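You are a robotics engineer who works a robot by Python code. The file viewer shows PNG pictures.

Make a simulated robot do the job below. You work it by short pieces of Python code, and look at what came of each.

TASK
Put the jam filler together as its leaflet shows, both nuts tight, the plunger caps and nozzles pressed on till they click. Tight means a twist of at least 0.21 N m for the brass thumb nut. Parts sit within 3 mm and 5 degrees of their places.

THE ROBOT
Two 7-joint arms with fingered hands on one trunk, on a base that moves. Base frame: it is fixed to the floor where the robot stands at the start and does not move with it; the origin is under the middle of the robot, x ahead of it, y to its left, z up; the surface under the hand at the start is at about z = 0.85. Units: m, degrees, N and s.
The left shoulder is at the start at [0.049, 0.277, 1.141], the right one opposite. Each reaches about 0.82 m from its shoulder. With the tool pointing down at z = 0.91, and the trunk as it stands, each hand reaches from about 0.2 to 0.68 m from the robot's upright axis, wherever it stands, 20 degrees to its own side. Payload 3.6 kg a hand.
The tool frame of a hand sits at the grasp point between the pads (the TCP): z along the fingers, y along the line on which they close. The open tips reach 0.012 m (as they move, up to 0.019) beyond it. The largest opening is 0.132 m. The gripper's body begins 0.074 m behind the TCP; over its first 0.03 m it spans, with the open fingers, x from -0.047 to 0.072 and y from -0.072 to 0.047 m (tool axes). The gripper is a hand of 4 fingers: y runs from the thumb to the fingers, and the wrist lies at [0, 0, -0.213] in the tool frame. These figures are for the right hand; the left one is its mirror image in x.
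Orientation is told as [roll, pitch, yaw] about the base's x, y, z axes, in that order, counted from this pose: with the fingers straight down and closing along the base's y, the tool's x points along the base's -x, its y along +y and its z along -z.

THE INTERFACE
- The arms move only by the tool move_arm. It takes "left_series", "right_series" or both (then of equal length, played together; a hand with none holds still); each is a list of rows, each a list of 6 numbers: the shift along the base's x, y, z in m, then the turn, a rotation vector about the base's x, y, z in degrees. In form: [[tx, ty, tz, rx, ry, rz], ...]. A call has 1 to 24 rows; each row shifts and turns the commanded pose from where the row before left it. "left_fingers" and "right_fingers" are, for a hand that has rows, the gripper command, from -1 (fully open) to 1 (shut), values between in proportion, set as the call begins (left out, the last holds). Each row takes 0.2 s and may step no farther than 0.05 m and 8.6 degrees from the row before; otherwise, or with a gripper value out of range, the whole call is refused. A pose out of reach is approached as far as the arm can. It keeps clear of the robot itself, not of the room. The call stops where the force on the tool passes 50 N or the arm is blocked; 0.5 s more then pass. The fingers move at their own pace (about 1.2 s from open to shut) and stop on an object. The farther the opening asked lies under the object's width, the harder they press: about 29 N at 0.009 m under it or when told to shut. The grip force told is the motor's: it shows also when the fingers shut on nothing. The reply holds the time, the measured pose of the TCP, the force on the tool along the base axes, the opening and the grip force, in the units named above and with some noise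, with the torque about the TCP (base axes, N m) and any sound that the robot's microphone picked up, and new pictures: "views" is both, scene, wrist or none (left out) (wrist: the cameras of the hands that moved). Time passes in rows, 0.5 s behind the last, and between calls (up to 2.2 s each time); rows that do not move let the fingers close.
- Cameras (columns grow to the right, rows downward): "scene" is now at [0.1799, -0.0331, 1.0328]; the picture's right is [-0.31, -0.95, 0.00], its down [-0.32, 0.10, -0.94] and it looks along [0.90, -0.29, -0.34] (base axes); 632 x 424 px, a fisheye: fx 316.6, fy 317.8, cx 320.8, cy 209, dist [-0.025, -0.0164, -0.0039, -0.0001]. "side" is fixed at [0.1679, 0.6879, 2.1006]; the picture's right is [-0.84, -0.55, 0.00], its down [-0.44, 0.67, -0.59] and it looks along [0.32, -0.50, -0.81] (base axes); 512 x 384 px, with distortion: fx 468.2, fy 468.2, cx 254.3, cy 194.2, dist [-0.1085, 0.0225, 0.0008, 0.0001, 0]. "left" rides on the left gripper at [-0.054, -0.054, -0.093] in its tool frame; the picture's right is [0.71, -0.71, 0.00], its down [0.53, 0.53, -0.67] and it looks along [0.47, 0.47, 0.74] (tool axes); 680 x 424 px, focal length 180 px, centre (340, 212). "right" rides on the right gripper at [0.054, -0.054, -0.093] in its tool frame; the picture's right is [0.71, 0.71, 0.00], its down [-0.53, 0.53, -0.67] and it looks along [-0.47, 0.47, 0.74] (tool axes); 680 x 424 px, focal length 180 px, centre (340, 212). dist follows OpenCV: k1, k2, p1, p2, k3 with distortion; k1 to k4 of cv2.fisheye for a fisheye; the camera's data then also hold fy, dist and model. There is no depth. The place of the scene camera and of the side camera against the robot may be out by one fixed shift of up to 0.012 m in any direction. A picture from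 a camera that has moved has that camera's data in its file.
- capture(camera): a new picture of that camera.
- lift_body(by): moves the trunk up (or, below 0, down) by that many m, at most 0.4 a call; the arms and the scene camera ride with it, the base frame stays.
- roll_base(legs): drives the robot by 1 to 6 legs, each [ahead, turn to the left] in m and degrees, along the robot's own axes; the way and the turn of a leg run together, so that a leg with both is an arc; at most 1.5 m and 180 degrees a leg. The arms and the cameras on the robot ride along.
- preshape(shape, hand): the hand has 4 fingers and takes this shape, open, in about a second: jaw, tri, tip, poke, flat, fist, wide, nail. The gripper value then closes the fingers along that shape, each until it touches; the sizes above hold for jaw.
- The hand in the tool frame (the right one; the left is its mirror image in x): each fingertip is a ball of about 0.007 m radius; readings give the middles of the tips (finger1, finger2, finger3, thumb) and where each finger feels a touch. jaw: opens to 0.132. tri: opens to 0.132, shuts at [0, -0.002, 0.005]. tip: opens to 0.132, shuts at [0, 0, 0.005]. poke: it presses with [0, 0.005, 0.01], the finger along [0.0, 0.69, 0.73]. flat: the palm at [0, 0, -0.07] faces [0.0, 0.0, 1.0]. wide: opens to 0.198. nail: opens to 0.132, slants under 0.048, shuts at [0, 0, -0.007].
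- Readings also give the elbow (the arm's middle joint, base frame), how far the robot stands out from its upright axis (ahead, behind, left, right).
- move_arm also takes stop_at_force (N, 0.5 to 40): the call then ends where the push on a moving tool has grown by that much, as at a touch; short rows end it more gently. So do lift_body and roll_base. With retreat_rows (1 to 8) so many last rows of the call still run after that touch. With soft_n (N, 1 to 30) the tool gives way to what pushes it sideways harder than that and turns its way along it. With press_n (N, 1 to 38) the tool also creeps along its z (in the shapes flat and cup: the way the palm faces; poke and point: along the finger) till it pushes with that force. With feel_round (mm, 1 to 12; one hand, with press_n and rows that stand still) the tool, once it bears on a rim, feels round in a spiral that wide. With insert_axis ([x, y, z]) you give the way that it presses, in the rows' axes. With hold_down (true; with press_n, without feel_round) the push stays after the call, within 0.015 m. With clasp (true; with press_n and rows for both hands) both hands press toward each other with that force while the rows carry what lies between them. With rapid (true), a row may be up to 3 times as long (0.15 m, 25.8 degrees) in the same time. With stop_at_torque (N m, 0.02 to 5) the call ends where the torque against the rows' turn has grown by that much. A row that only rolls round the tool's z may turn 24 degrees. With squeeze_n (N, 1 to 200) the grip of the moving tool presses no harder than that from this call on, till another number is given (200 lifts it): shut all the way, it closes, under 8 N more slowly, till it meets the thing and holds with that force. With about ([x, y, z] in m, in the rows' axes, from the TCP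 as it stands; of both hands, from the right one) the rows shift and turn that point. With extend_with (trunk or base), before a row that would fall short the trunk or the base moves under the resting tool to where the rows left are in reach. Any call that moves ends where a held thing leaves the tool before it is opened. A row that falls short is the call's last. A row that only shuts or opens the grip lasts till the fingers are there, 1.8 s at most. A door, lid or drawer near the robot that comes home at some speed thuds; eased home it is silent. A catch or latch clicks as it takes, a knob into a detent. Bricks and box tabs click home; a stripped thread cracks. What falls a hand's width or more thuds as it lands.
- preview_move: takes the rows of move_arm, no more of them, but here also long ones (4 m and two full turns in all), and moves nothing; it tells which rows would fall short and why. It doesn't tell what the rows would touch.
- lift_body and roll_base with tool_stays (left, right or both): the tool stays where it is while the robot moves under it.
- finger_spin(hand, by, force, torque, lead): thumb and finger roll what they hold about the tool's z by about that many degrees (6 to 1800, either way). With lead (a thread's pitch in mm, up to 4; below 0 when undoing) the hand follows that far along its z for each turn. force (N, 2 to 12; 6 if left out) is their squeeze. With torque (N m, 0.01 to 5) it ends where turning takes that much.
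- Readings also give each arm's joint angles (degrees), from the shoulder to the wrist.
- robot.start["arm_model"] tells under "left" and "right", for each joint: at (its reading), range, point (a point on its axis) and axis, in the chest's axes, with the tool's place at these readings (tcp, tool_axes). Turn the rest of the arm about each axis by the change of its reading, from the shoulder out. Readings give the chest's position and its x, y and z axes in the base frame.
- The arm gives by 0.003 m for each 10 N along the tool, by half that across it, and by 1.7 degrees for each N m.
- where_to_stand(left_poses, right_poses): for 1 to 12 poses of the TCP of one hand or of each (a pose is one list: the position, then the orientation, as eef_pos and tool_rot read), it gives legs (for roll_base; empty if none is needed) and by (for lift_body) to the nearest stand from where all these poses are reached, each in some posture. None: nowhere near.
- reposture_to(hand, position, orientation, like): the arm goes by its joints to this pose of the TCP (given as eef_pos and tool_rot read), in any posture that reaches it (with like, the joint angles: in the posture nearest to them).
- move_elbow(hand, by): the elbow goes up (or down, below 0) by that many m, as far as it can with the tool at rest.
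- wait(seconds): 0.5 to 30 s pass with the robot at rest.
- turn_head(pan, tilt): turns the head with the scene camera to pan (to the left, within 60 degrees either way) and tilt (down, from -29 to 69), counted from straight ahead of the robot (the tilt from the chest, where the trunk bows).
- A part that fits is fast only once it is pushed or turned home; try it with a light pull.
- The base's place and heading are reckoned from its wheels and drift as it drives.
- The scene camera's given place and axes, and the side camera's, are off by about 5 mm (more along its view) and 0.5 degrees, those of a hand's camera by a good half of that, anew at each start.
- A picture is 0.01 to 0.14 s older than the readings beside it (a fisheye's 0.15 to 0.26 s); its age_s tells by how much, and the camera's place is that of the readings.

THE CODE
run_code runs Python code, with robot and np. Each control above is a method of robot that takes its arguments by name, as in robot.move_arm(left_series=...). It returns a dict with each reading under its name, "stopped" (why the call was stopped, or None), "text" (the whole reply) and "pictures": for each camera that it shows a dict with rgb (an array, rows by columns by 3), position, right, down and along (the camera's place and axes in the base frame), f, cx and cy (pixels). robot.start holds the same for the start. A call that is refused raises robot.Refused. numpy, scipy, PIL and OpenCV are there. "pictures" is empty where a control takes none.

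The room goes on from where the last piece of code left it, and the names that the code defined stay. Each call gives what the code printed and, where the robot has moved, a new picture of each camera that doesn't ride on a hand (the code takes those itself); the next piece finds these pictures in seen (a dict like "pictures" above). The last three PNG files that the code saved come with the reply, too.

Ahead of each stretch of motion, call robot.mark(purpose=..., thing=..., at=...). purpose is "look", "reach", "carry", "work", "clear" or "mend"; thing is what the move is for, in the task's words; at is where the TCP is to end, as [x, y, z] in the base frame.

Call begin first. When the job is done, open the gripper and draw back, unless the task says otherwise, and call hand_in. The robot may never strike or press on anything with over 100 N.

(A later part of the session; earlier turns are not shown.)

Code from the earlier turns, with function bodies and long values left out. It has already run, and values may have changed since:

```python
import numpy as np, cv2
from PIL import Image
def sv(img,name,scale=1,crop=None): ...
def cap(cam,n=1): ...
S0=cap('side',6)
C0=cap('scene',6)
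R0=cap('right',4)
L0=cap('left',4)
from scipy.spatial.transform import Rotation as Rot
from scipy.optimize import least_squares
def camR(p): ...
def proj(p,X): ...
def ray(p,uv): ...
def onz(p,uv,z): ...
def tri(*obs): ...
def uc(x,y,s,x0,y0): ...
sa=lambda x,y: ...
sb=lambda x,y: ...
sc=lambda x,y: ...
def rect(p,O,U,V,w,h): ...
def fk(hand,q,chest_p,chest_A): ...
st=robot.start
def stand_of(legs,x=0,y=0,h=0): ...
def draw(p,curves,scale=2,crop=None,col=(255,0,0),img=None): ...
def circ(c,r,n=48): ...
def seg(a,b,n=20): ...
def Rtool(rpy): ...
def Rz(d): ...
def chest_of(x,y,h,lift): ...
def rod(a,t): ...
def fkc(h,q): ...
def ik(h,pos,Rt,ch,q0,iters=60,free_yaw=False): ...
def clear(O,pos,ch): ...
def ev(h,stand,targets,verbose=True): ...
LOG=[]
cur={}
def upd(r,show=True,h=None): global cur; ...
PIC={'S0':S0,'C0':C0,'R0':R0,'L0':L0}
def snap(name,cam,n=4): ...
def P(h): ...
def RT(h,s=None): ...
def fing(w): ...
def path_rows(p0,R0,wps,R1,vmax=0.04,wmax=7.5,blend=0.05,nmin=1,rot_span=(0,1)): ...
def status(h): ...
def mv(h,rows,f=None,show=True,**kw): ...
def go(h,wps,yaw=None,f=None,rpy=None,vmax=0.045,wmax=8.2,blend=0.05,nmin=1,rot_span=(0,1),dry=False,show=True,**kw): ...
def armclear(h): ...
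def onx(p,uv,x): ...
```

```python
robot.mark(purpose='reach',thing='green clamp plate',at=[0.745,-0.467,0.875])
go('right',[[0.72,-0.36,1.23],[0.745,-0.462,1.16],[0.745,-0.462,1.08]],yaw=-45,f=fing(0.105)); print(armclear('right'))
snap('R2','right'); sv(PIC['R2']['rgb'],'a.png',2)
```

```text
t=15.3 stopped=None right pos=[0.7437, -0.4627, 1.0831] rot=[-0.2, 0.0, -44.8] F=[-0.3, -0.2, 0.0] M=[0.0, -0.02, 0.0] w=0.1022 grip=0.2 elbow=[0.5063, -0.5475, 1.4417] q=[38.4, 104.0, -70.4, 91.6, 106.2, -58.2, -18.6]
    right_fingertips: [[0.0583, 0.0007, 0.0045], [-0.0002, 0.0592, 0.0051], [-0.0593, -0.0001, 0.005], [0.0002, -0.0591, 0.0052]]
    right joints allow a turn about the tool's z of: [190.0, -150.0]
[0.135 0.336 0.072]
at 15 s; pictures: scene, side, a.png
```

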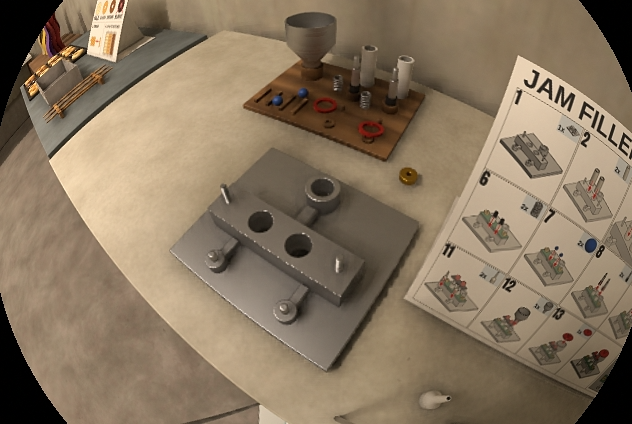

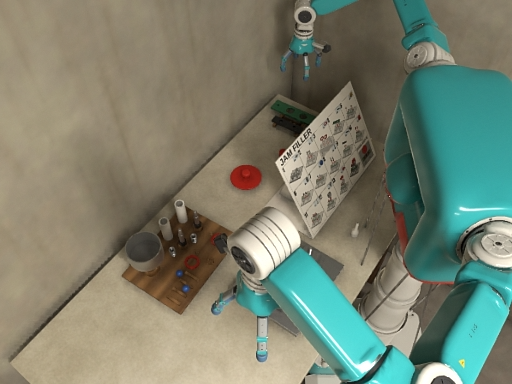

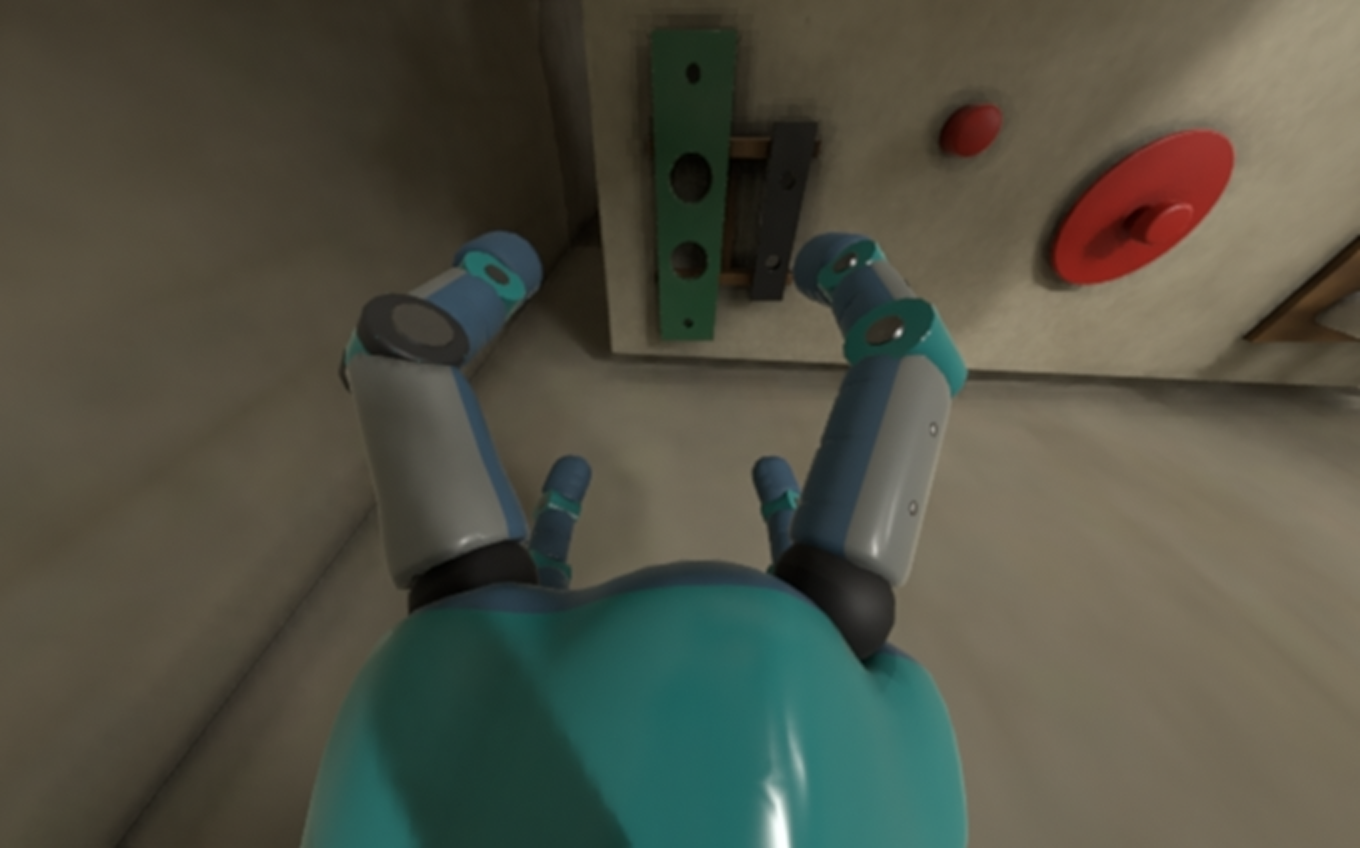

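```python
from scipy.ndimage import map_coordinates, gaussian_filter
CAL={c:np.zeros(6) for c in ('left','right','scene','side')}   # shift (m) and turn (rad) in camera axes
def cc(p,cal=None):
    c=CAL[p['cam']] if cal is None else cal
    R=camR(p); q=dict(p); q['position']=np.asarray(p['position'])+R.T@c[:3]
    R2=(R.T@Rot.from_rotvec(c[3:6]).as_matrix()).T; q['right'],q['down'],q['along']=R2
    return q
def toolcam(p,cal=None):
    sx=1 if p['cam']=='right' else -1
    s=np.sqrt(.5); a=np.array([-0.4714*sx,0.4714,0.7454]); r=np.array([s,s*sx,0]); d=np.cross(a,r)
    q=dict(p); q['position']=np.array([0.0535*sx,-0.0535,-0.0925]); q['right'],q['down'],q['along']=r,d,a
    return cc(q,cal)
for k in ('R0','R1','R2','L0','L1'):
    p=PIC[k]; s=p['state']; h=p['cam']; R=RT(h,s)
    print(k,R.T@(p['position']-np.array(s[h+'_eef_pos'])),(camR(p)@R).ravel())
def sph(p,c,r,n=72):
    d=np.asarray(c)-p['position']; D=np.linalg.norm(d); d=d/D; u=np.cross(d,camR(p)[1]); u/=np.linalg.norm(u); v=np.cross(d,u); t=np.linspace(0,2*np.pi,n+1)[:,None]
    return np.asarray(c)-d*r*r/D+r*np.sqrt(1-(r/D)**2)*(np.cos(t)*u+np.sin(t)*v)
ims=[]
for k in ('R0','R2','L0'):
    p=toolcam(PIC[k]); T=p['state'][p['cam']+'_fingertips']
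    ims.append(draw(p,[sph(p,t,0.007) for t in T],scale=4,crop=(180,80,500,270)))
Image.fromarray(np.vstack(ims)).save('a.png')
```

```text
R0 [ 0.0538 -0.0534 -0.0917] [ 0.7083  0.7059  0.0019 -0.5243  0.528  -0.6681 -0.4726  0.4722  0.7441]
R1 [ 0.055  -0.0537 -0.093 ] [ 0.7072  0.707   0.0003 -0.5254  0.5259 -0.6689 -0.4731  0.4728  0.7434]
R2 [ 0.0551 -0.0544 -0.0931] [ 0.7065  0.7077 -0.0004 -0.5252  0.5239 -0.6706 -0.4743  0.474   0.7418]
L0 [-0.0546 -0.0551 -0.0935] [ 0.7061 -0.7081 -0.0009  0.5253  0.5247 -0.6699  0.4749  0.4725  0.7424]
L1 [-0.0538 -0.0537 -0.0915] [ 0.7083 -0.7059 -0.0005  0.5242  0.5264 -0.6694  0.4728  0.4739  0.7429]
at 15 s; pictures: none, as the robot has not moved
```

```python
def toolcam(p,cal=None):
    sx=1 if p['cam']=='right' else -1
    s=np.sqrt(.5); a=np.array([-np.sin(np.radians(42))*s*sx,np.sin(np.radians(42))*s,np.cos(np.radians(42))]); r=np.array([s,s*sx,0]); d=np.cross(a,r)
    q=dict(p); q['position']=np.array([0.0543*sx,-0.0543,-0.0928]); q['right'],q['down'],q['along']=r,d,a
    return cc(q,cal)
for i in range(4):
    r=robot.capture(camera='right'); p=r['pictures']['right']; print(p['position'],p['along'],p['right'],r['text'][:100],r['taken'])
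for i in range(3):
    r=robot.capture(camera='scene'); p=r['pictures']['scene']; print(p['position'],p['along'],p['right'])
print(PIC['C2']['position'],PIC['C2']['along'],PIC['C2']['right'])
print(cur['robot x, y, heading'],cur['chest position'],cur['chest axes'])
ims=[]
for k in ('R0','R2','L0'):
    p=toolcam(PIC[k]); T=p['state'][p['cam']+'_fingertips']
    ims.append(draw(p,[sph(p,t,0.007) for t in T],scale=4,crop=(180,80,500,270)))
Image.fromarray(np.vstack(ims)).save('ov1.png')
```

```text
[ 0.6665 -0.4623  1.1764] [ 0.6687  0.0002 -0.7435] [-0.0027  1.     -0.002 ] taken 
[ 0.6665 -0.4623  1.1764] [ 0.6687  0.0002 -0.7435] [-0.0027  1.     -0.002 ] taken 
[ 0.6665 -0.4623  1.1764] [ 0.6687  0.0002 -0.7435] [-0.0027  1.     -0.002 ] taken 
[ 0.6665 -0.4623  1.1764] [ 0.6687  0.0002 -0.7435] [-0.0027  1.     -0.002 ] taken 
[ 0.2738 -0.0032  1.2253] [ 0.488   0.3026 -0.8188] [ 0.527  -0.8499  0.    ]
[ 0.2738 -0.0032  1.2253] [ 0.488   0.3026 -0.8188] [ 0.527  -0.8499  0.    ]
[ 0.2738 -0.0032  1.2253] [ 0.488   0.3026 -0.8188] [ 0.527  -0.8499  0.    ]
[ 0.2742 -0.0028  1.2246] [ 0.4876  0.3027 -0.8189] [ 0.5275 -0.8496  0.0001]
[0.1391, -0.0847, 31.8] [0.1414, -0.0852, 1.3705] [[0.8496, 0.5274, -0.0008], [-0.5274, 0.8496, 0.0], [0.0006, 0.0004, 1.0]]
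at 15 s; pictures: none, as the robot has not moved
```

View /workdir/runs/start0/ov1.png

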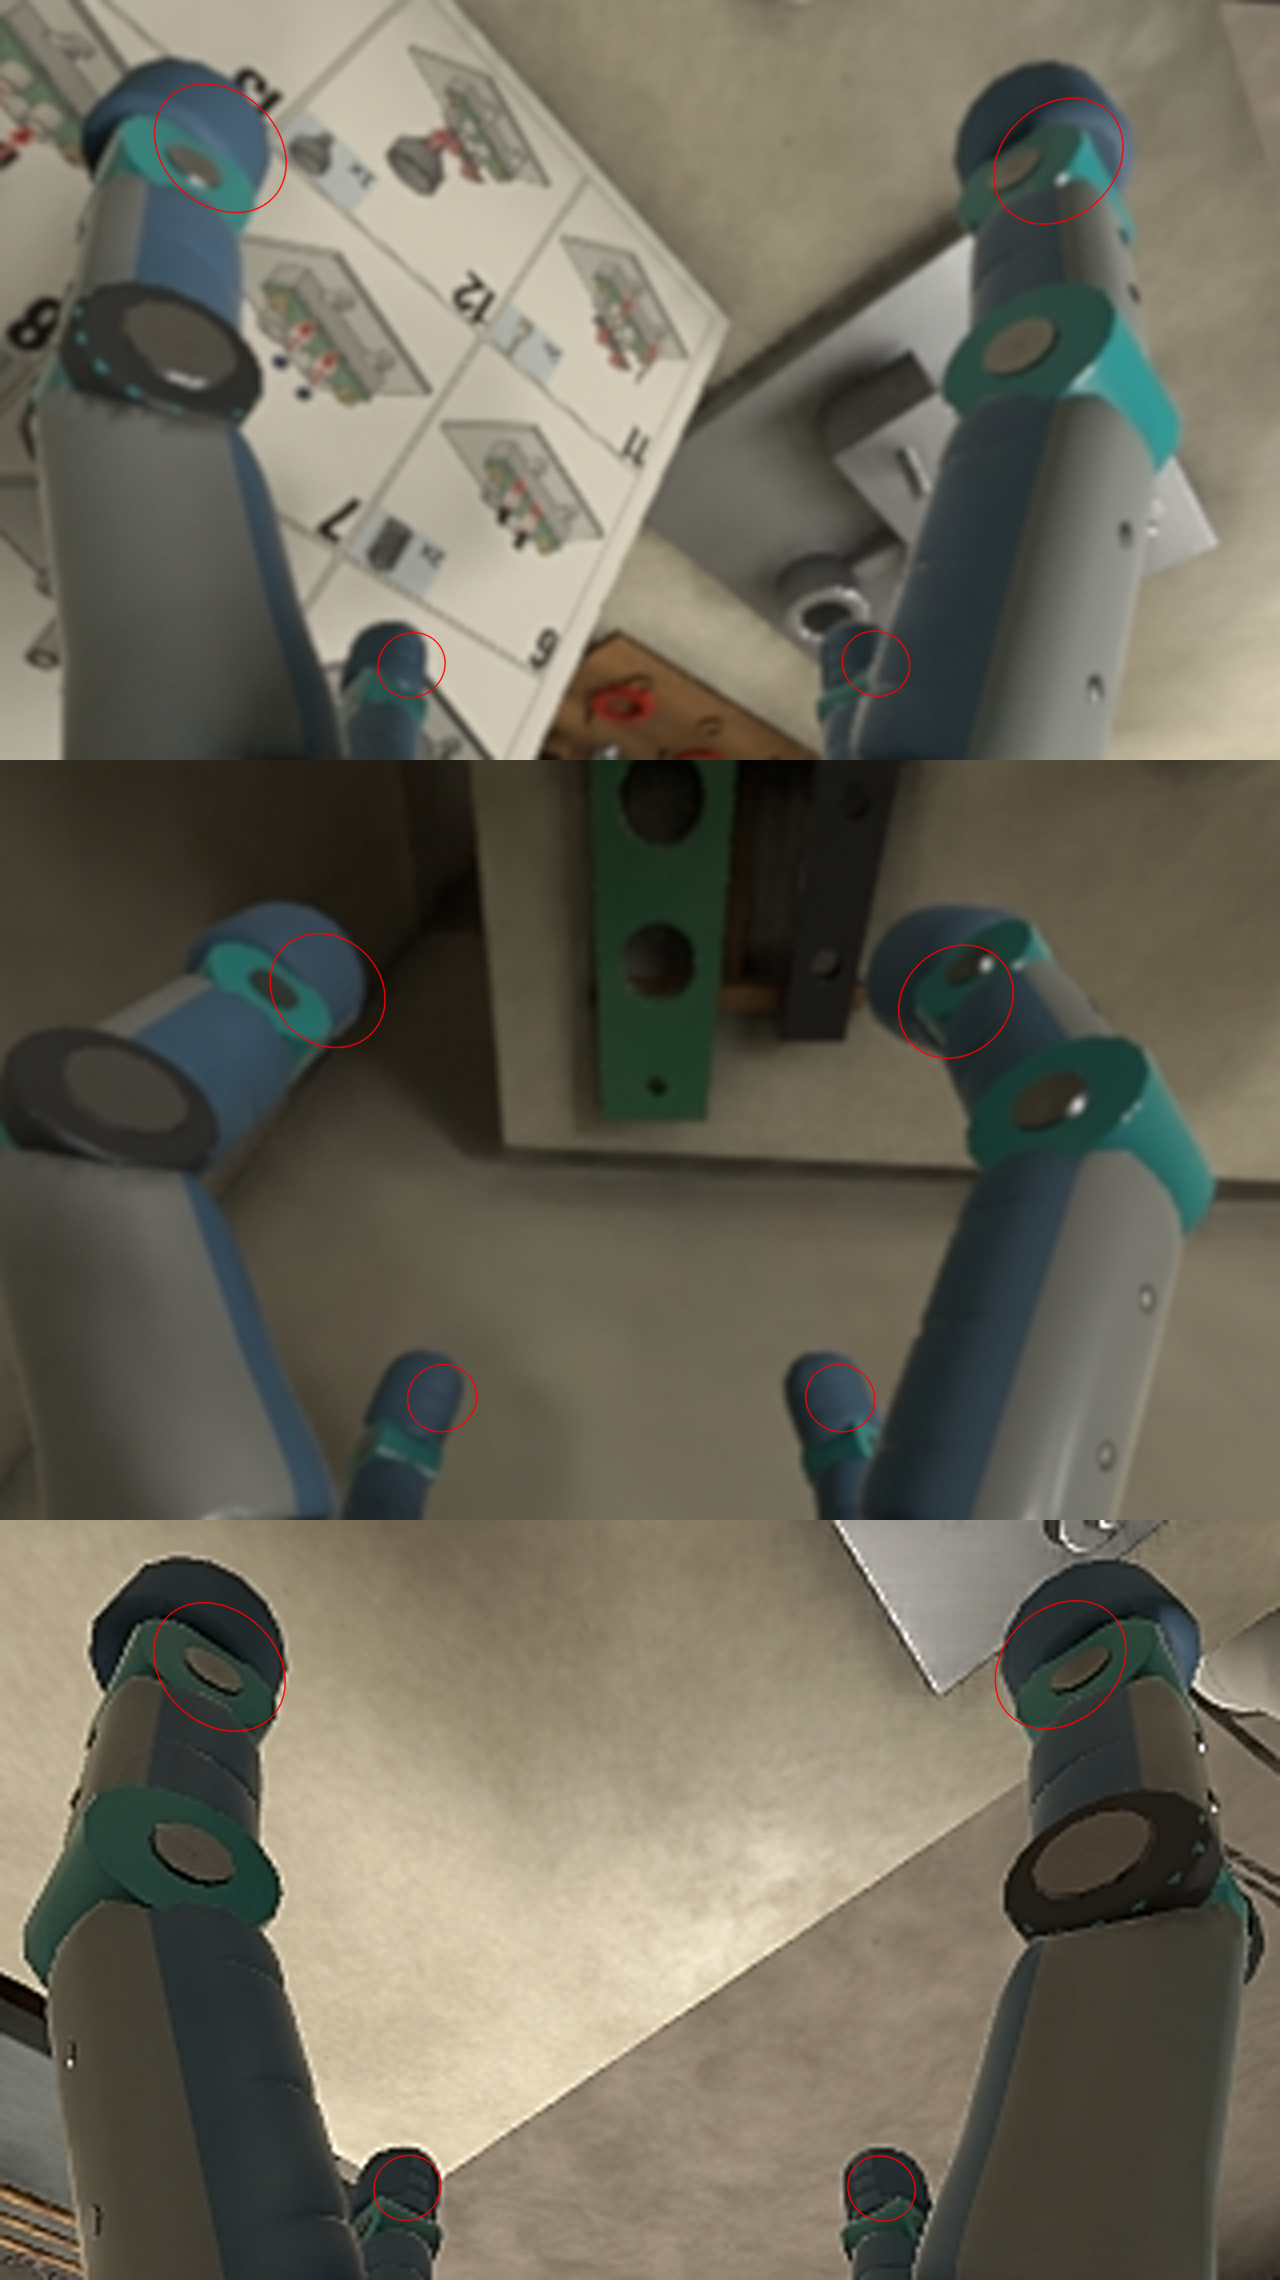

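```python
CAL['right'][:]=[0.0033,0,0,0,0,0]
_cnt=[0]
def show(img,name=None):
    _cnt[0]+=1; name=name or f'v{_cnt[0]}.png'; Image.fromarray(np.asarray(img).astype(np.uint8)).save(name); return name
def edges(p,X,W=3.0,chan=None,sig=0.6,step=0.2,pol=0):
    """X: ordered 3D curve points; returns edge pixel, normal, strength for each"""
    q=proj(p,X); t=np.gradient(q,axis=0); t/=np.linalg.norm(t,axis=1,keepdims=True)+1e-12; n=np.stack([t[:,1],-t[:,0]],1)
    im=p['rgb'].astype(np.float32); im=(im@np.asarray(chan,np.float32))[...,None] if chan is not None else im
    s=np.arange(-W-1,W+1+1e-6,step); S=q[:,None,:]+s[None,:,None]*n[:,None,:]
    prof=np.stack([np.mean([map_coordinates(im[...,c],[S[...,1]+k*t[:,1:2],S[...,0]+k*t[:,0:1]],order=1,mode='nearest') for k in (-0.7,0,0.7)],0) for c in range(im.shape[2])],-1)
    from scipy.ndimage import gaussian_filter1d
    g=gaussian_filter1d(prof,sig/step,axis=1,order=1)/step
    g=np.linalg.norm(g,axis=2) if pol==0 else np.maximum(pol*g[...,0],0)
    g=g*(np.abs(s)<=W)*(1-0.25*(s/W)**2); j=g.argmax(1); ok=(np.abs(s[j])<W-0.1)&(q[:,0]>1)&(q[:,1]>1)&(q[:,0]<im.shape[1]-2)&(q[:,1]<im.shape[0]-2)
    return q+s[j][:,None]*n,n,g.max(1)*ok
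def fit(pics,model,x0,free=None,W=(4,2.5,1.5),chan=None,pol=0,thr=2.0,verbose=True,prior=None):
    """model(x,p)-> list of 3D curves. pics are calibrated pictures."""
    x=np.array(x0,float); free=list(range(len(x))) if free is None else list(free)
    for w in W:
        E=[[edges(p,X,w,chan,pol=pol) for X in model(x,p)] for p in pics]
        def res(v):
            y=x.copy(); y[free]=v; out=[]
            for p,e in zip(pics,E):
                for X,(q,n,g) in zip(model(y,p),e): out.append(((proj(p,X)-q)*n).sum(1)[g>thr])
            if prior is not None: out.append((v-np.array(x0)[free])/prior)
            return np.concatenate(out)
        s=least_squares(res,x[free],loss='cauchy',f_scale=0.5,x_scale=1e-3); x[free]=s.x
    r=res(s.x)
    if verbose: print('fit',x,'n',len(r),'mad',round(float(np.median(np.abs(r))),2))
    return x
def view(p,curves,center,half=60,scale=None,col=(0,255,255),gain=1.0,aspect=1.0):
    q=proj(p,center)[0] if len(center)==3 else np.array(center); H,Wd=p['rgb'].shape[:2]; hw=int(half*aspect)
    x0=int(np.clip(q[0]-hw,0,Wd-2*hw)); y0=int(np.clip(q[1]-half,0,H-2*half)); scale=scale or int(360/half)
    pp=dict(p)
    if gain!=1: pp['rgb']=np.clip(255*(p['rgb']/255.)**(1/gain),0,255).astype(np.uint8)
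    print('view origin',x0,y0,'scale',scale)
    return draw(pp,curves,scale,(x0,y0,x0+2*hw,y0+2*half),col)
def hcat(*ims):
    H=max(i.shape[0] for i in ims); return np.hstack([np.pad(i,((0,H-i.shape[0]),(0,4),(0,0))) for i in ims])
p=cc(PIC['R2'])
for z in (0.865,0.875):
    print([onz(p,uc(*uv,2,0,0),z) for uv in [(693,73),(691,177),(689,260),(689,323)]])
    print([onz(p,uc(*uv,2,0,0),z) for uv in [(654,29),(738,30),(661,340),(713,340)]])
    print([onz(p,uc(*uv,2,0,0),z) for uv in [(788,180),(772,262),(775,123),(817,123),(751,299),(782,300)]])
print('table corner',onz(p,uc(612,353,2,0,0),0.85))
```

```text
[array([ 0.6542, -0.4519,  0.865 ]), array([ 0.7077, -0.452 ,  0.865 ]), array([ 0.7645, -0.4524,  0.865 ]), array([ 0.8201, -0.4514,  0.865 ])]
[array([ 0.6358, -0.4752,  0.865 ]), array([ 0.636 , -0.4261,  0.865 ]), array([ 0.8377, -0.4779,  0.865 ]), array([ 0.8375, -0.428 ,  0.865 ])]
[array([ 0.7093, -0.3821,  0.865 ]), array([ 0.7658, -0.3839,  0.865 ]), array([ 0.6777, -0.397 ,  0.865 ]), array([ 0.6777, -0.3692,  0.865 ]), array([ 0.7972, -0.397 ,  0.865 ]), array([ 0.798 , -0.3695,  0.865 ])]
[array([ 0.6545, -0.4522,  0.875 ]), array([ 0.7063, -0.4522,  0.875 ]), array([ 0.7613, -0.4526,  0.875 ]), array([ 0.8152, -0.4516,  0.875 ])]
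[array([ 0.6368, -0.4747,  0.875 ]), array([ 0.637 , -0.4271,  0.875 ]), array([ 0.8322, -0.4773,  0.875 ]), array([ 0.832, -0.429,  0.875])]
[array([ 0.7079, -0.3845,  0.875 ]), array([ 0.7626, -0.3863,  0.875 ]), array([ 0.6774, -0.399 ,  0.875 ]), array([ 0.6773, -0.3721,  0.875 ]), array([ 0.793, -0.399,  0.875]), array([ 0.7938, -0.3723,  0.875 ])]
table corner [ 0.8611 -0.5299  0.85  ]
at 15 s; pictures: none, as the robot has not moved
```

```python
go('right',[0.734,-0.4523,0.945],yaw=-45,f=fing(0.094)); print(armclear('right'))
snap('R3','right'); show(cv2.resize(PIC['R3']['rgb'],None,fx=2,fy=2,interpolation=cv2.INTER_CUBIC))
```

```text
t=16.9 stopped=None right pos=[0.7338, -0.4512, 0.9446] rot=[0.3, -0.1, -45.4] F=[-0.2, 0.3, 0.2] M=[0.01, -0.02, 0.01] w=0.0935 grip=0.1 elbow=[0.5407, -0.5274, 1.3603] q=[34.2, 88.4, -79.4, 81.9, 100.5, -43.7, -15.6]
    right_fingertips: [[0.0539, 0.0002, 0.0049], [-0.0006, 0.0545, 0.0046], [-0.0541, 0.0005, 0.0042], [-0.0002, -0.0532, 0.0065]]
    right joints allow a turn about the tool's z of: [190.0, -150.0]
[0.1   0.335 0.093]
at 17 s; pictures: scene, side, v1.png
```

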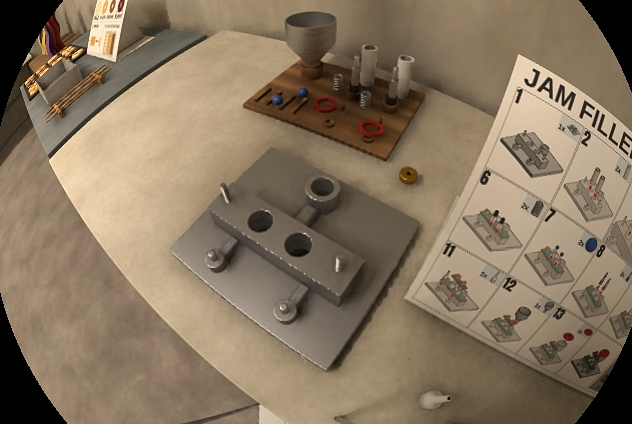

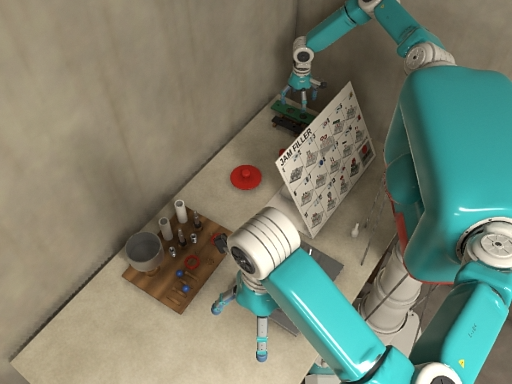

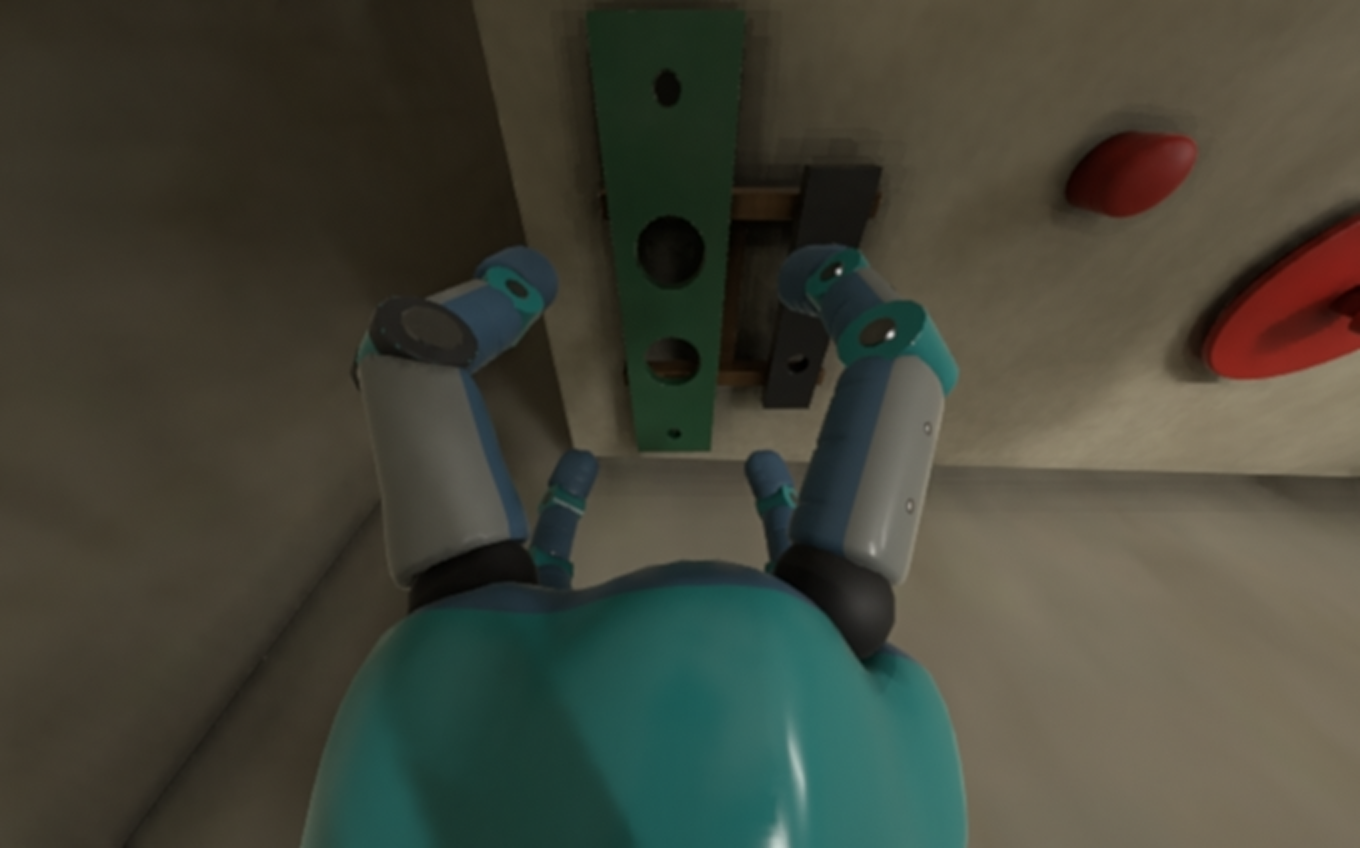

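```python
ims=[]
for k in ('R2','R3'):
    p=toolcam(PIC[k]); s=p['state']; T=np.array(s[p['cam']+'_fingertips']); rr=np.mean(np.hypot(T[:,0],T[:,1])); T=[[rr,0,.005],[0,rr,.005],[-rr,0,.005],[0,-rr,.005]]
    pp=dict(p); pp['rgb']=np.clip(255*(p['rgb']/255.)**(1/1.6),0,255).astype(np.uint8)
    ims.append(draw(pp,[sph(p,t,0.007) for t in T],scale=6,crop=(220,110,450,260)))
show(np.vstack(ims))
p=PIC['C0']; s=p['state']; R=RT('right',s); T=np.array(s['right_fingertips'])@R.T+s['right_eef_pos']
show(draw(p,[sph(p,t,0.007) for t in T],scale=6,crop=(195,0,425,85)))
```

```text
at 17 s; pictures: v2.png, v3.png
```

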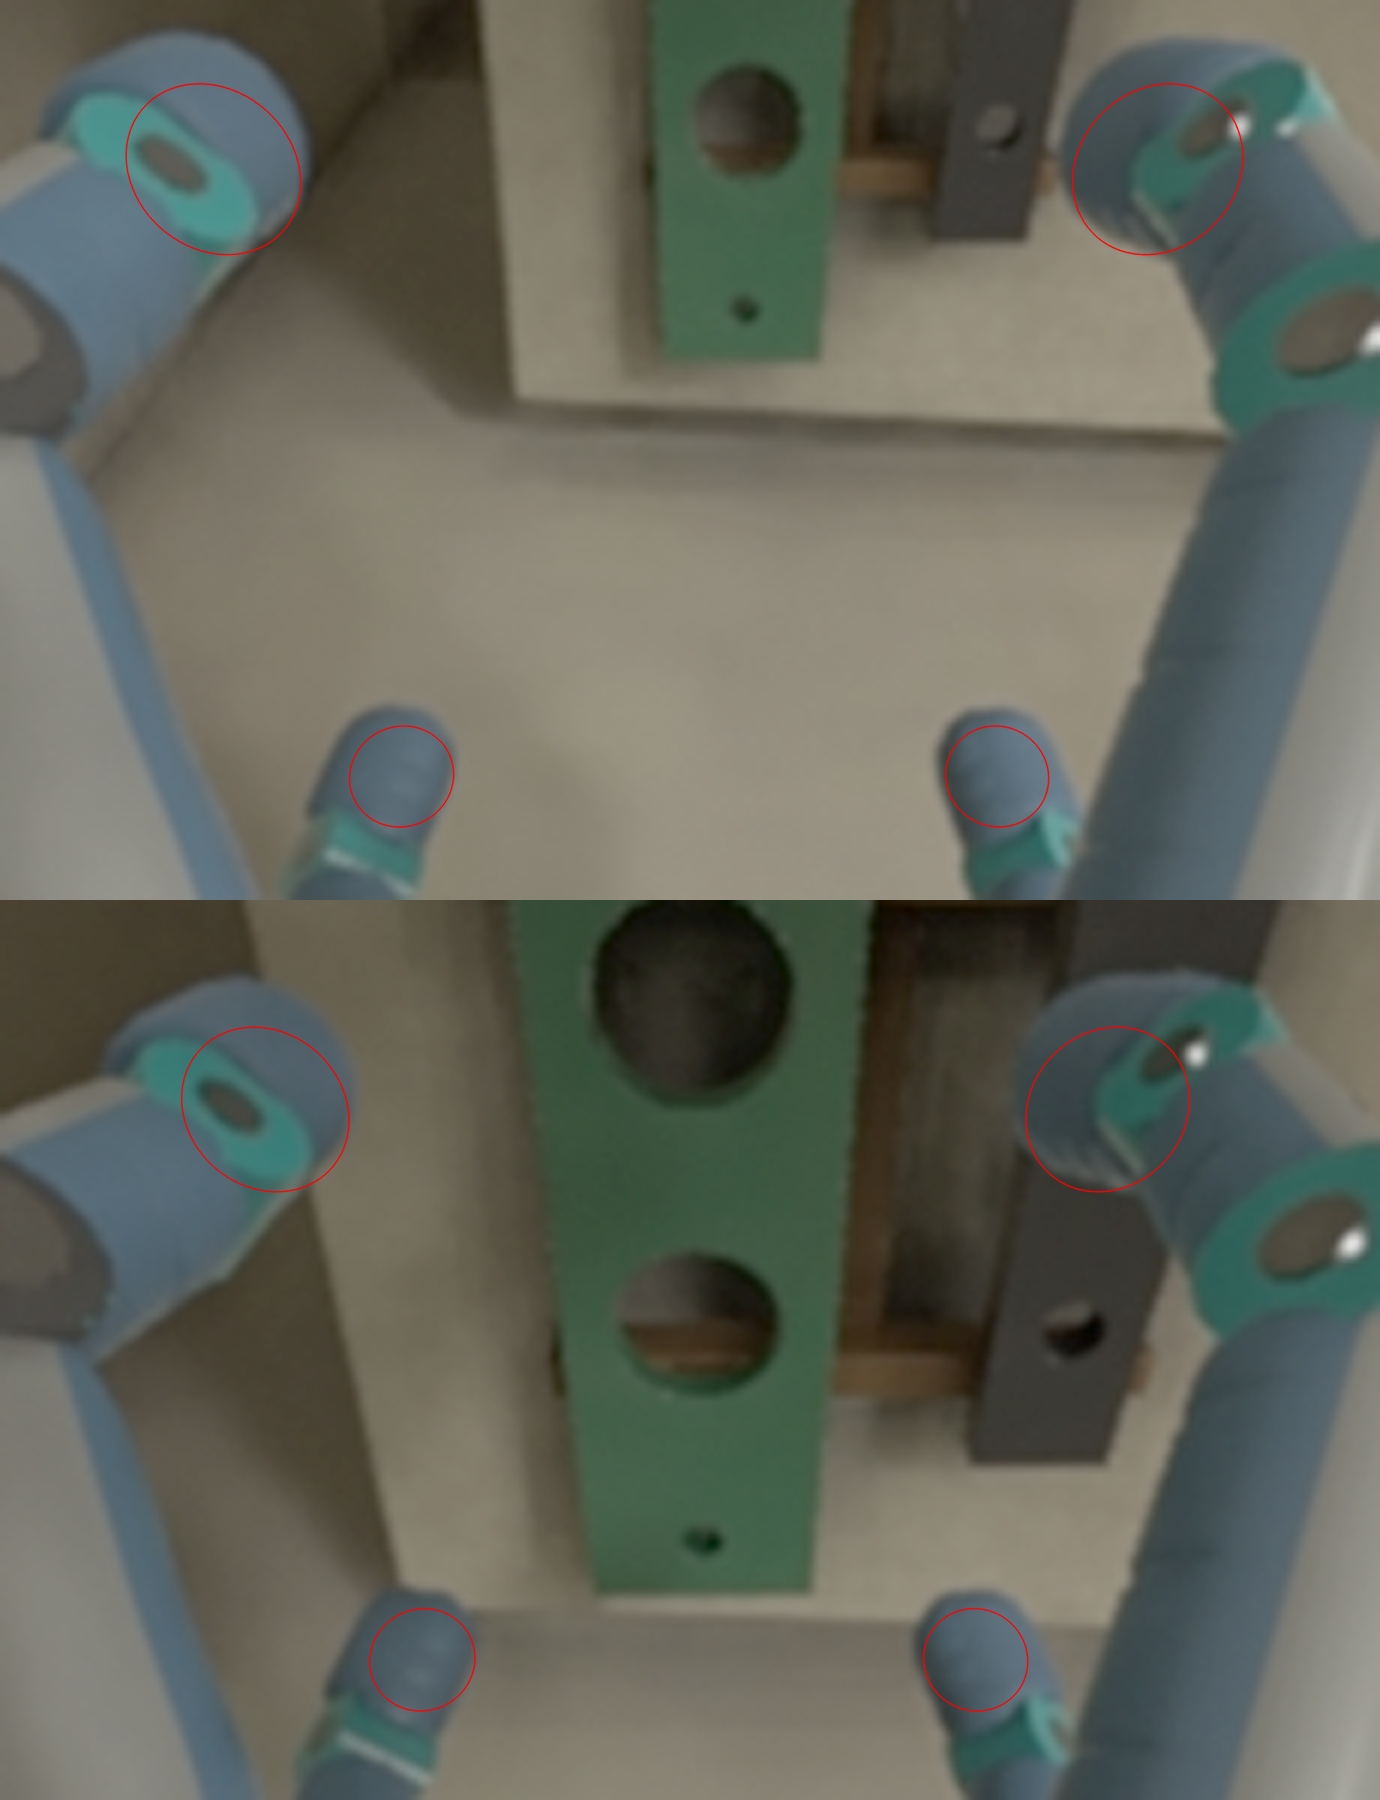

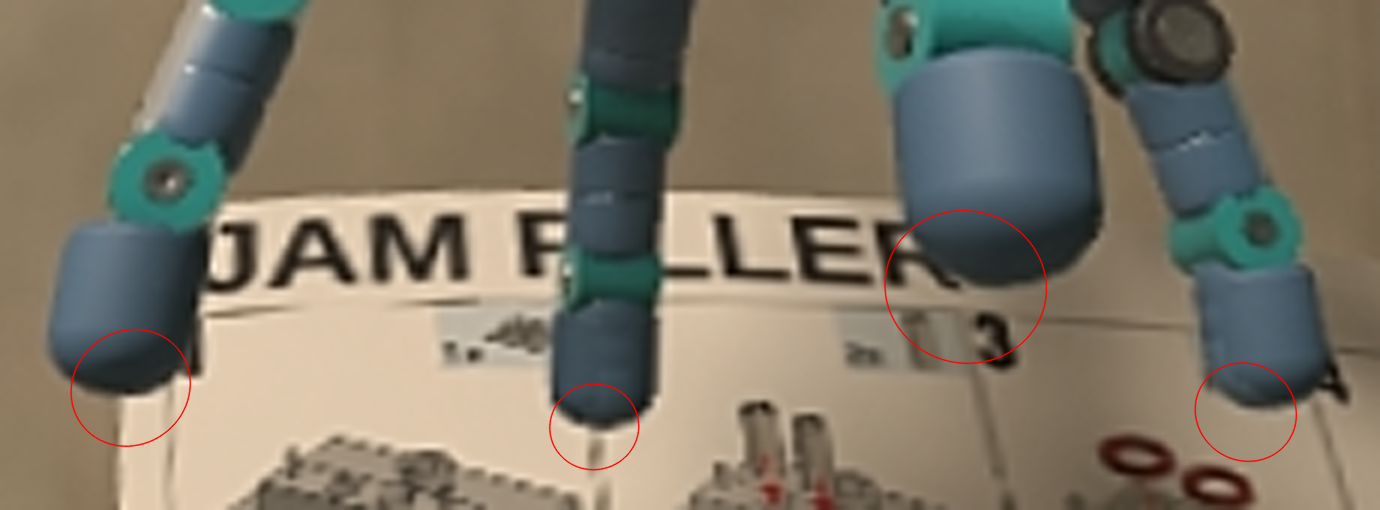

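```python
def arc(c,r,p,side,half=80,n=24):
    """part of a level circle that is nearer to (side=+1) or farther from (-1) the camera"""
    c=np.asarray(c,float); a0=np.arctan2(*(p['position']-c)[[1,0]])+(0 if side>0 else np.pi); t=a0+np.radians(np.linspace(-half,half,n))
    return c+np.stack([r*np.cos(t),r*np.sin(t),0*t],1)
def plate_model(x,p):
    cx,cy,cz,yaw,L,W,d1,r1,d2,r2,th=x; u=np.array([np.cos(yaw),np.sin(yaw),0]); v=np.array([-u[1],u[0],0]); c=np.array([cx,cy,cz]); dz=np.array([0,0,th])
    out=[seg(c-u*L*.95+v*W,c+u*L*.95+v*W,40),seg(c-u*L*.95-v*W,c+u*L*.95-v*W,40),seg(c-u*L-v*W*.8,c-u*L+v*W*.8,12),seg(c+u*L-v*W*.8,c+u*L+v*W*.8,12)]
    for s in (-1,1): out+=[arc(c+u*s*d1,r1,p,1,80),arc(c+u*s*d1-dz,r1,p,-1,60,14)]
    out+=[arc(c-u*d2,r2,p,1,170,16)]
    return out
pp=[cc(PIC['R2']),cc(PIC['R3'])]
print(tri((pp[0],uc(691,177,2,0,0)),(pp[1],uc(671,250,2,0,0))),tri((pp[0],uc(661,340,2,0,0)),(pp[1],uc(637,451,2,0,0))))
xp=fit(pp,plate_model,[0.734,-0.4523,0.877,0,0.098,0.024,0.0275,0.015,0.081,0.004,0.004],chan=(-1,1.3,-0.3),thr=0.7)
show(hcat(view(pp[0],plate_model(xp,pp[0]),xp[:3],95,4,aspect=0.5,gain=1.6),view(pp[1],plate_model(xp,pp[1]),(340,120),120,4,aspect=0.5,gain=1.6)))
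for i in range(2): fit([pp[i]],plate_model,xp,free=[0,1,2,3],chan=(-1,1.3,-0.3),thr=0.7)
```

```text
(array([ 0.707 , -0.4522,  0.87  ]), [0.0001, 0.0001]) (array([ 0.8367, -0.4783,  0.8665]), [0.0005, 0.0005])
fit [ 0.7358 -0.4528  0.8691 -0.0049  0.0993  0.0249  0.0275  0.0147  0.0805  0.0046  0.    ] n 380 mad 0.13
view origin 297 15 scale 4
view origin 280 0 scale 4
fit [ 0.7356 -0.4526  0.8702 -0.006   0.0993  0.0249  0.0275  0.0147  0.0805  0.0046  0.    ] n 196 mad 0.11
fit [ 0.7367 -0.453   0.8672 -0.0058  0.0993  0.0249  0.0275  0.0147  0.0805  0.0046  0.    ] n 196 mad 0.3
at 17 s; pictures: v4.png
```

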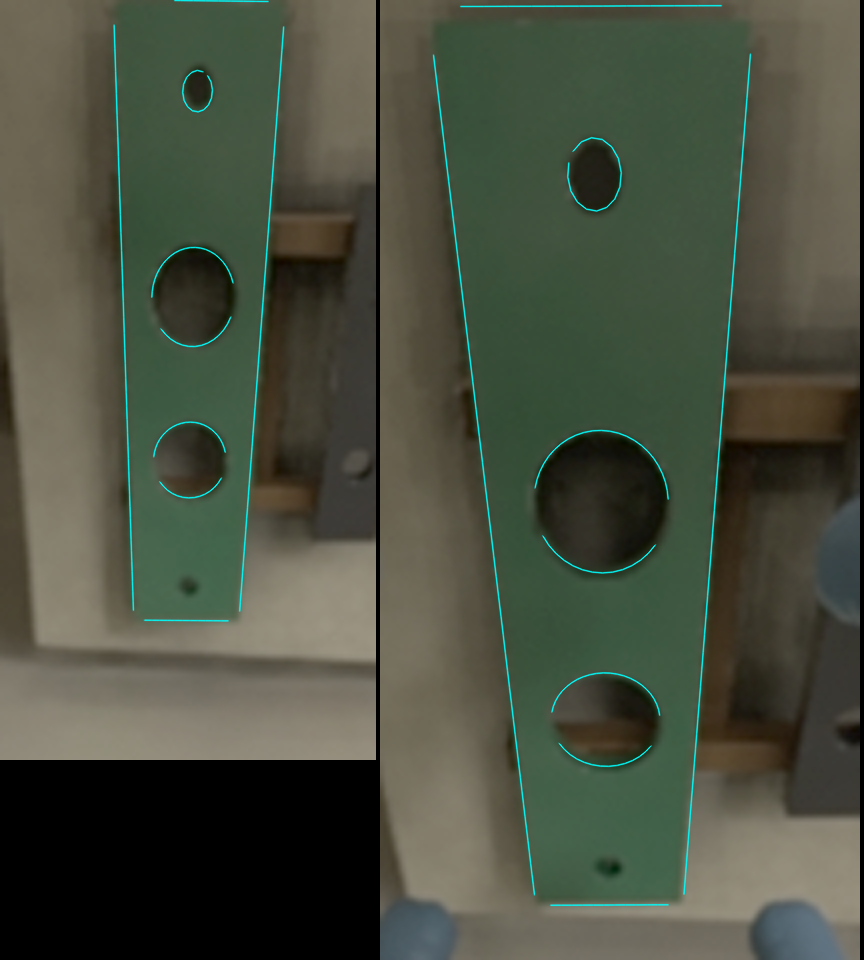

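```python
print('table corner',tri((pp[0],uc(612,353,2,0,0)),(pp[1],uc(573,457,2,0,0))))
a=view(pp[1],[],(375,150),70,8,gain=2.0,aspect=1.1)
b=view(pp[0],[],(375,105),50,8,gain=2.0,aspect=0.8)
show(hcat(a,b))
```

```text
table corner (array([ 0.8612, -0.5307,  0.8492]), [0.0007, 0.0007])
view origin 298 80 scale 8
view origin 335 55 scale 8
at 17 s; pictures: v5.png
```

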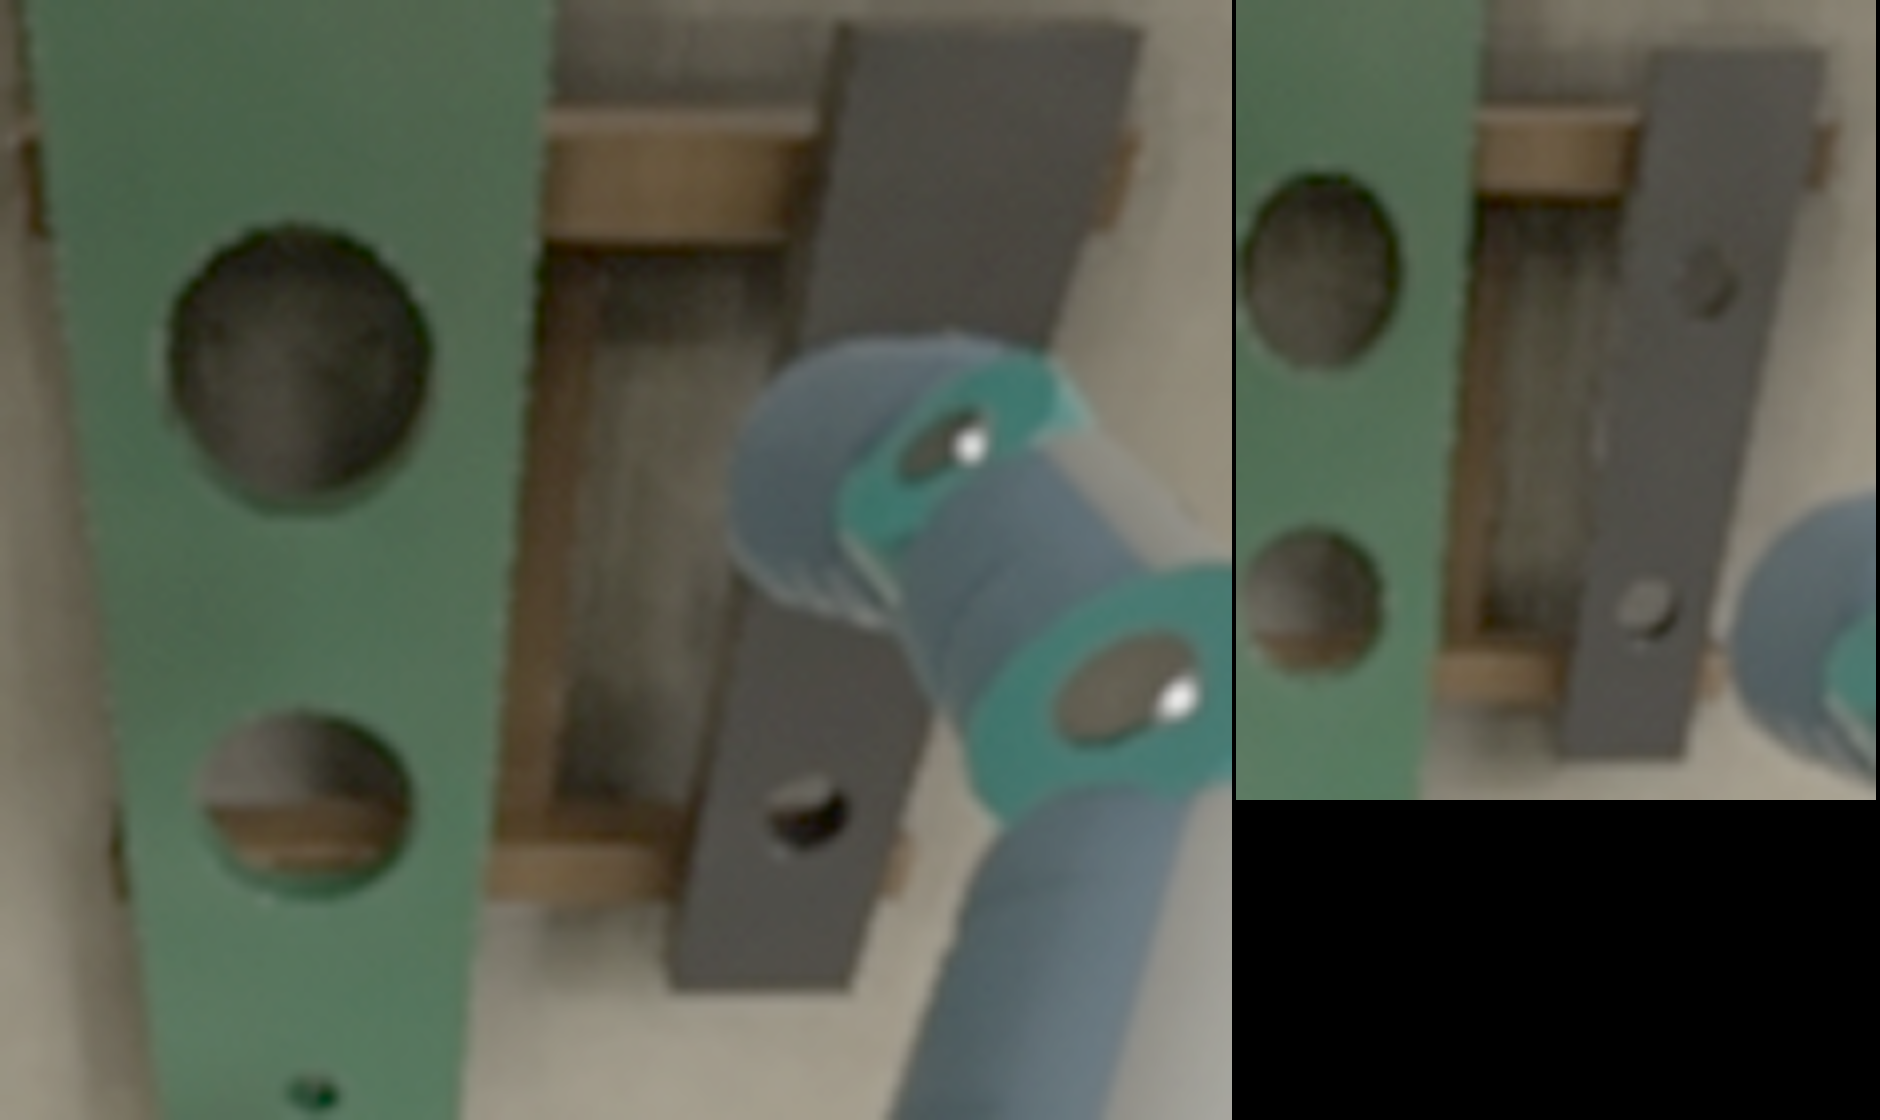

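```python
u3=lambda x,y: uc(x,y,8,298,80); u2=lambda x,y: uc(x-1236,y,8,335,55)
for nm,uv,z in [('near rail bottom front',u3(680,108),0.85),('near rail top front',u3(680,137),0.865),('near rail top back',u3(680,245),0.865),('far rail bottom',u3(620,803),0.85),('far top front',u3(620,842),0.865),('far top back',u3(620,900),0.865),('cross right',u3(585,500),0.854),('cross right',u3(553,790),0.854)]:
    print(nm,onz(pp[1],uv,z))
print(tri((pp[1],u3(680,245)),(pp[0],u2(1560,197))),tri((pp[1],u3(620,900)),(pp[0],u2(1500,698))))
for nm,a,b in [('yoke nl',u3(848,25),u2(1655,50)),('yoke nr',u3(1140,30),u2(1825,50)),('yoke fl',u3(675,992),u2(1562,760)),('yoke fr',u3(850,992),u2(1685,760)),('hole far',u3(807,815),u2(1647,610))]:
    print(nm,tri((pp[1],a),(pp[0],b)),onz(pp[1],a,0.871))
```

```text
near rail bottom front [ 0.6872 -0.4107  0.85  ]
near rail top front [ 0.6873 -0.4133  0.865 ]
near rail top back [ 0.6971 -0.4118  0.865 ]
far rail bottom [ 0.7757 -0.4063  0.85  ]
far top front [ 0.7726 -0.4089  0.865 ]
far top back [ 0.7827 -0.4077  0.865 ]
cross right [ 0.7284 -0.4172  0.854 ]
cross right [ 0.7708 -0.4173  0.854 ]
(array([ 0.6975, -0.4108,  0.8625]), [0.0006, 0.0006]) (array([ 0.7842, -0.4096,  0.8636]), [0.0022, 0.0022])
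yoke nl (array([ 0.6777, -0.3978,  0.8644]), [0.0006, 0.0006]) [ 0.6774 -0.4001  0.871 ]
yoke nr (array([ 0.6778, -0.3705,  0.8676]), [0.0007, 0.0007]) [ 0.678  -0.3724  0.871 ]
yoke fl (array([ 0.7953, -0.3984,  0.8709]), [0.0004, 0.0004]) [ 0.7953 -0.3988  0.871 ]
yoke fr (array([ 0.7953, -0.372 ,  0.871 ]), [0.0007, 0.0007]) [ 0.7956 -0.3727  0.871 ]
hole far (array([ 0.7639, -0.3855,  0.8718]), [0.0004, 0.0004]) [ 0.7645 -0.3856  0.871 ]
at 17 s; pictures: none, as the robot has not moved
```

```python
upd(robot.preshape(shape='tip',hand='right'),False); status('right')
go('right',[0.7362,-0.4528,0.895],yaw=-0.3,f=fing(0.066)); print(armclear('right'))
snap('R4','right'); show(cv2.resize(PIC['R4']['rgb'],None,fx=2,fy=2,interpolation=cv2.INTER_CUBIC))
```

```text
t=17.8 stopped=None right pos=[0.7336, -0.4509, 0.9448] rot=[0.3, -0.1, -45.4] F=[0.1, 0.0, 0.5] M=[-0.02, 0.0, 0.03] w=0.1313 grip=0.1 elbow=[0.5407, -0.5274, 1.3603] q=[34.2, 88.5, -79.4, 82.0, 100.5, -43.6, -15.5]
    right_fingertips: [[0.0947, -0.0003, -0.0089], [-0.0005, 0.0733, 0.0049], [-0.095, -0.0003, -0.0077], [-0.0003, -0.0718, 0.0058]]
t=20.0 stopped=None right pos=[0.7374, -0.4535, 0.8943] rot=[-0.1, 0.0, -0.2] F=[0.5, -0.1, 0.0] M=[0.0, 0.02, 0.0] w=0.0644 grip=0.0 elbow=[0.544, -0.5127, 1.3165] q=[29.4, 80.2, -76.0, 72.4, 99.5, -42.6, -63.9]
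    right_fingertips: [[0.0943, 0.0007, -0.0072], [0.0, 0.0392, 0.0054], [-0.0936, 0.0007, -0.0066], [-0.0004, -0.0382, 0.0051]]
    right joints allow a turn about the tool's z of: [240.0, -100.0]
[0.071 0.327 0.106]
at 20 s; pictures: scene, side, v6.png
```

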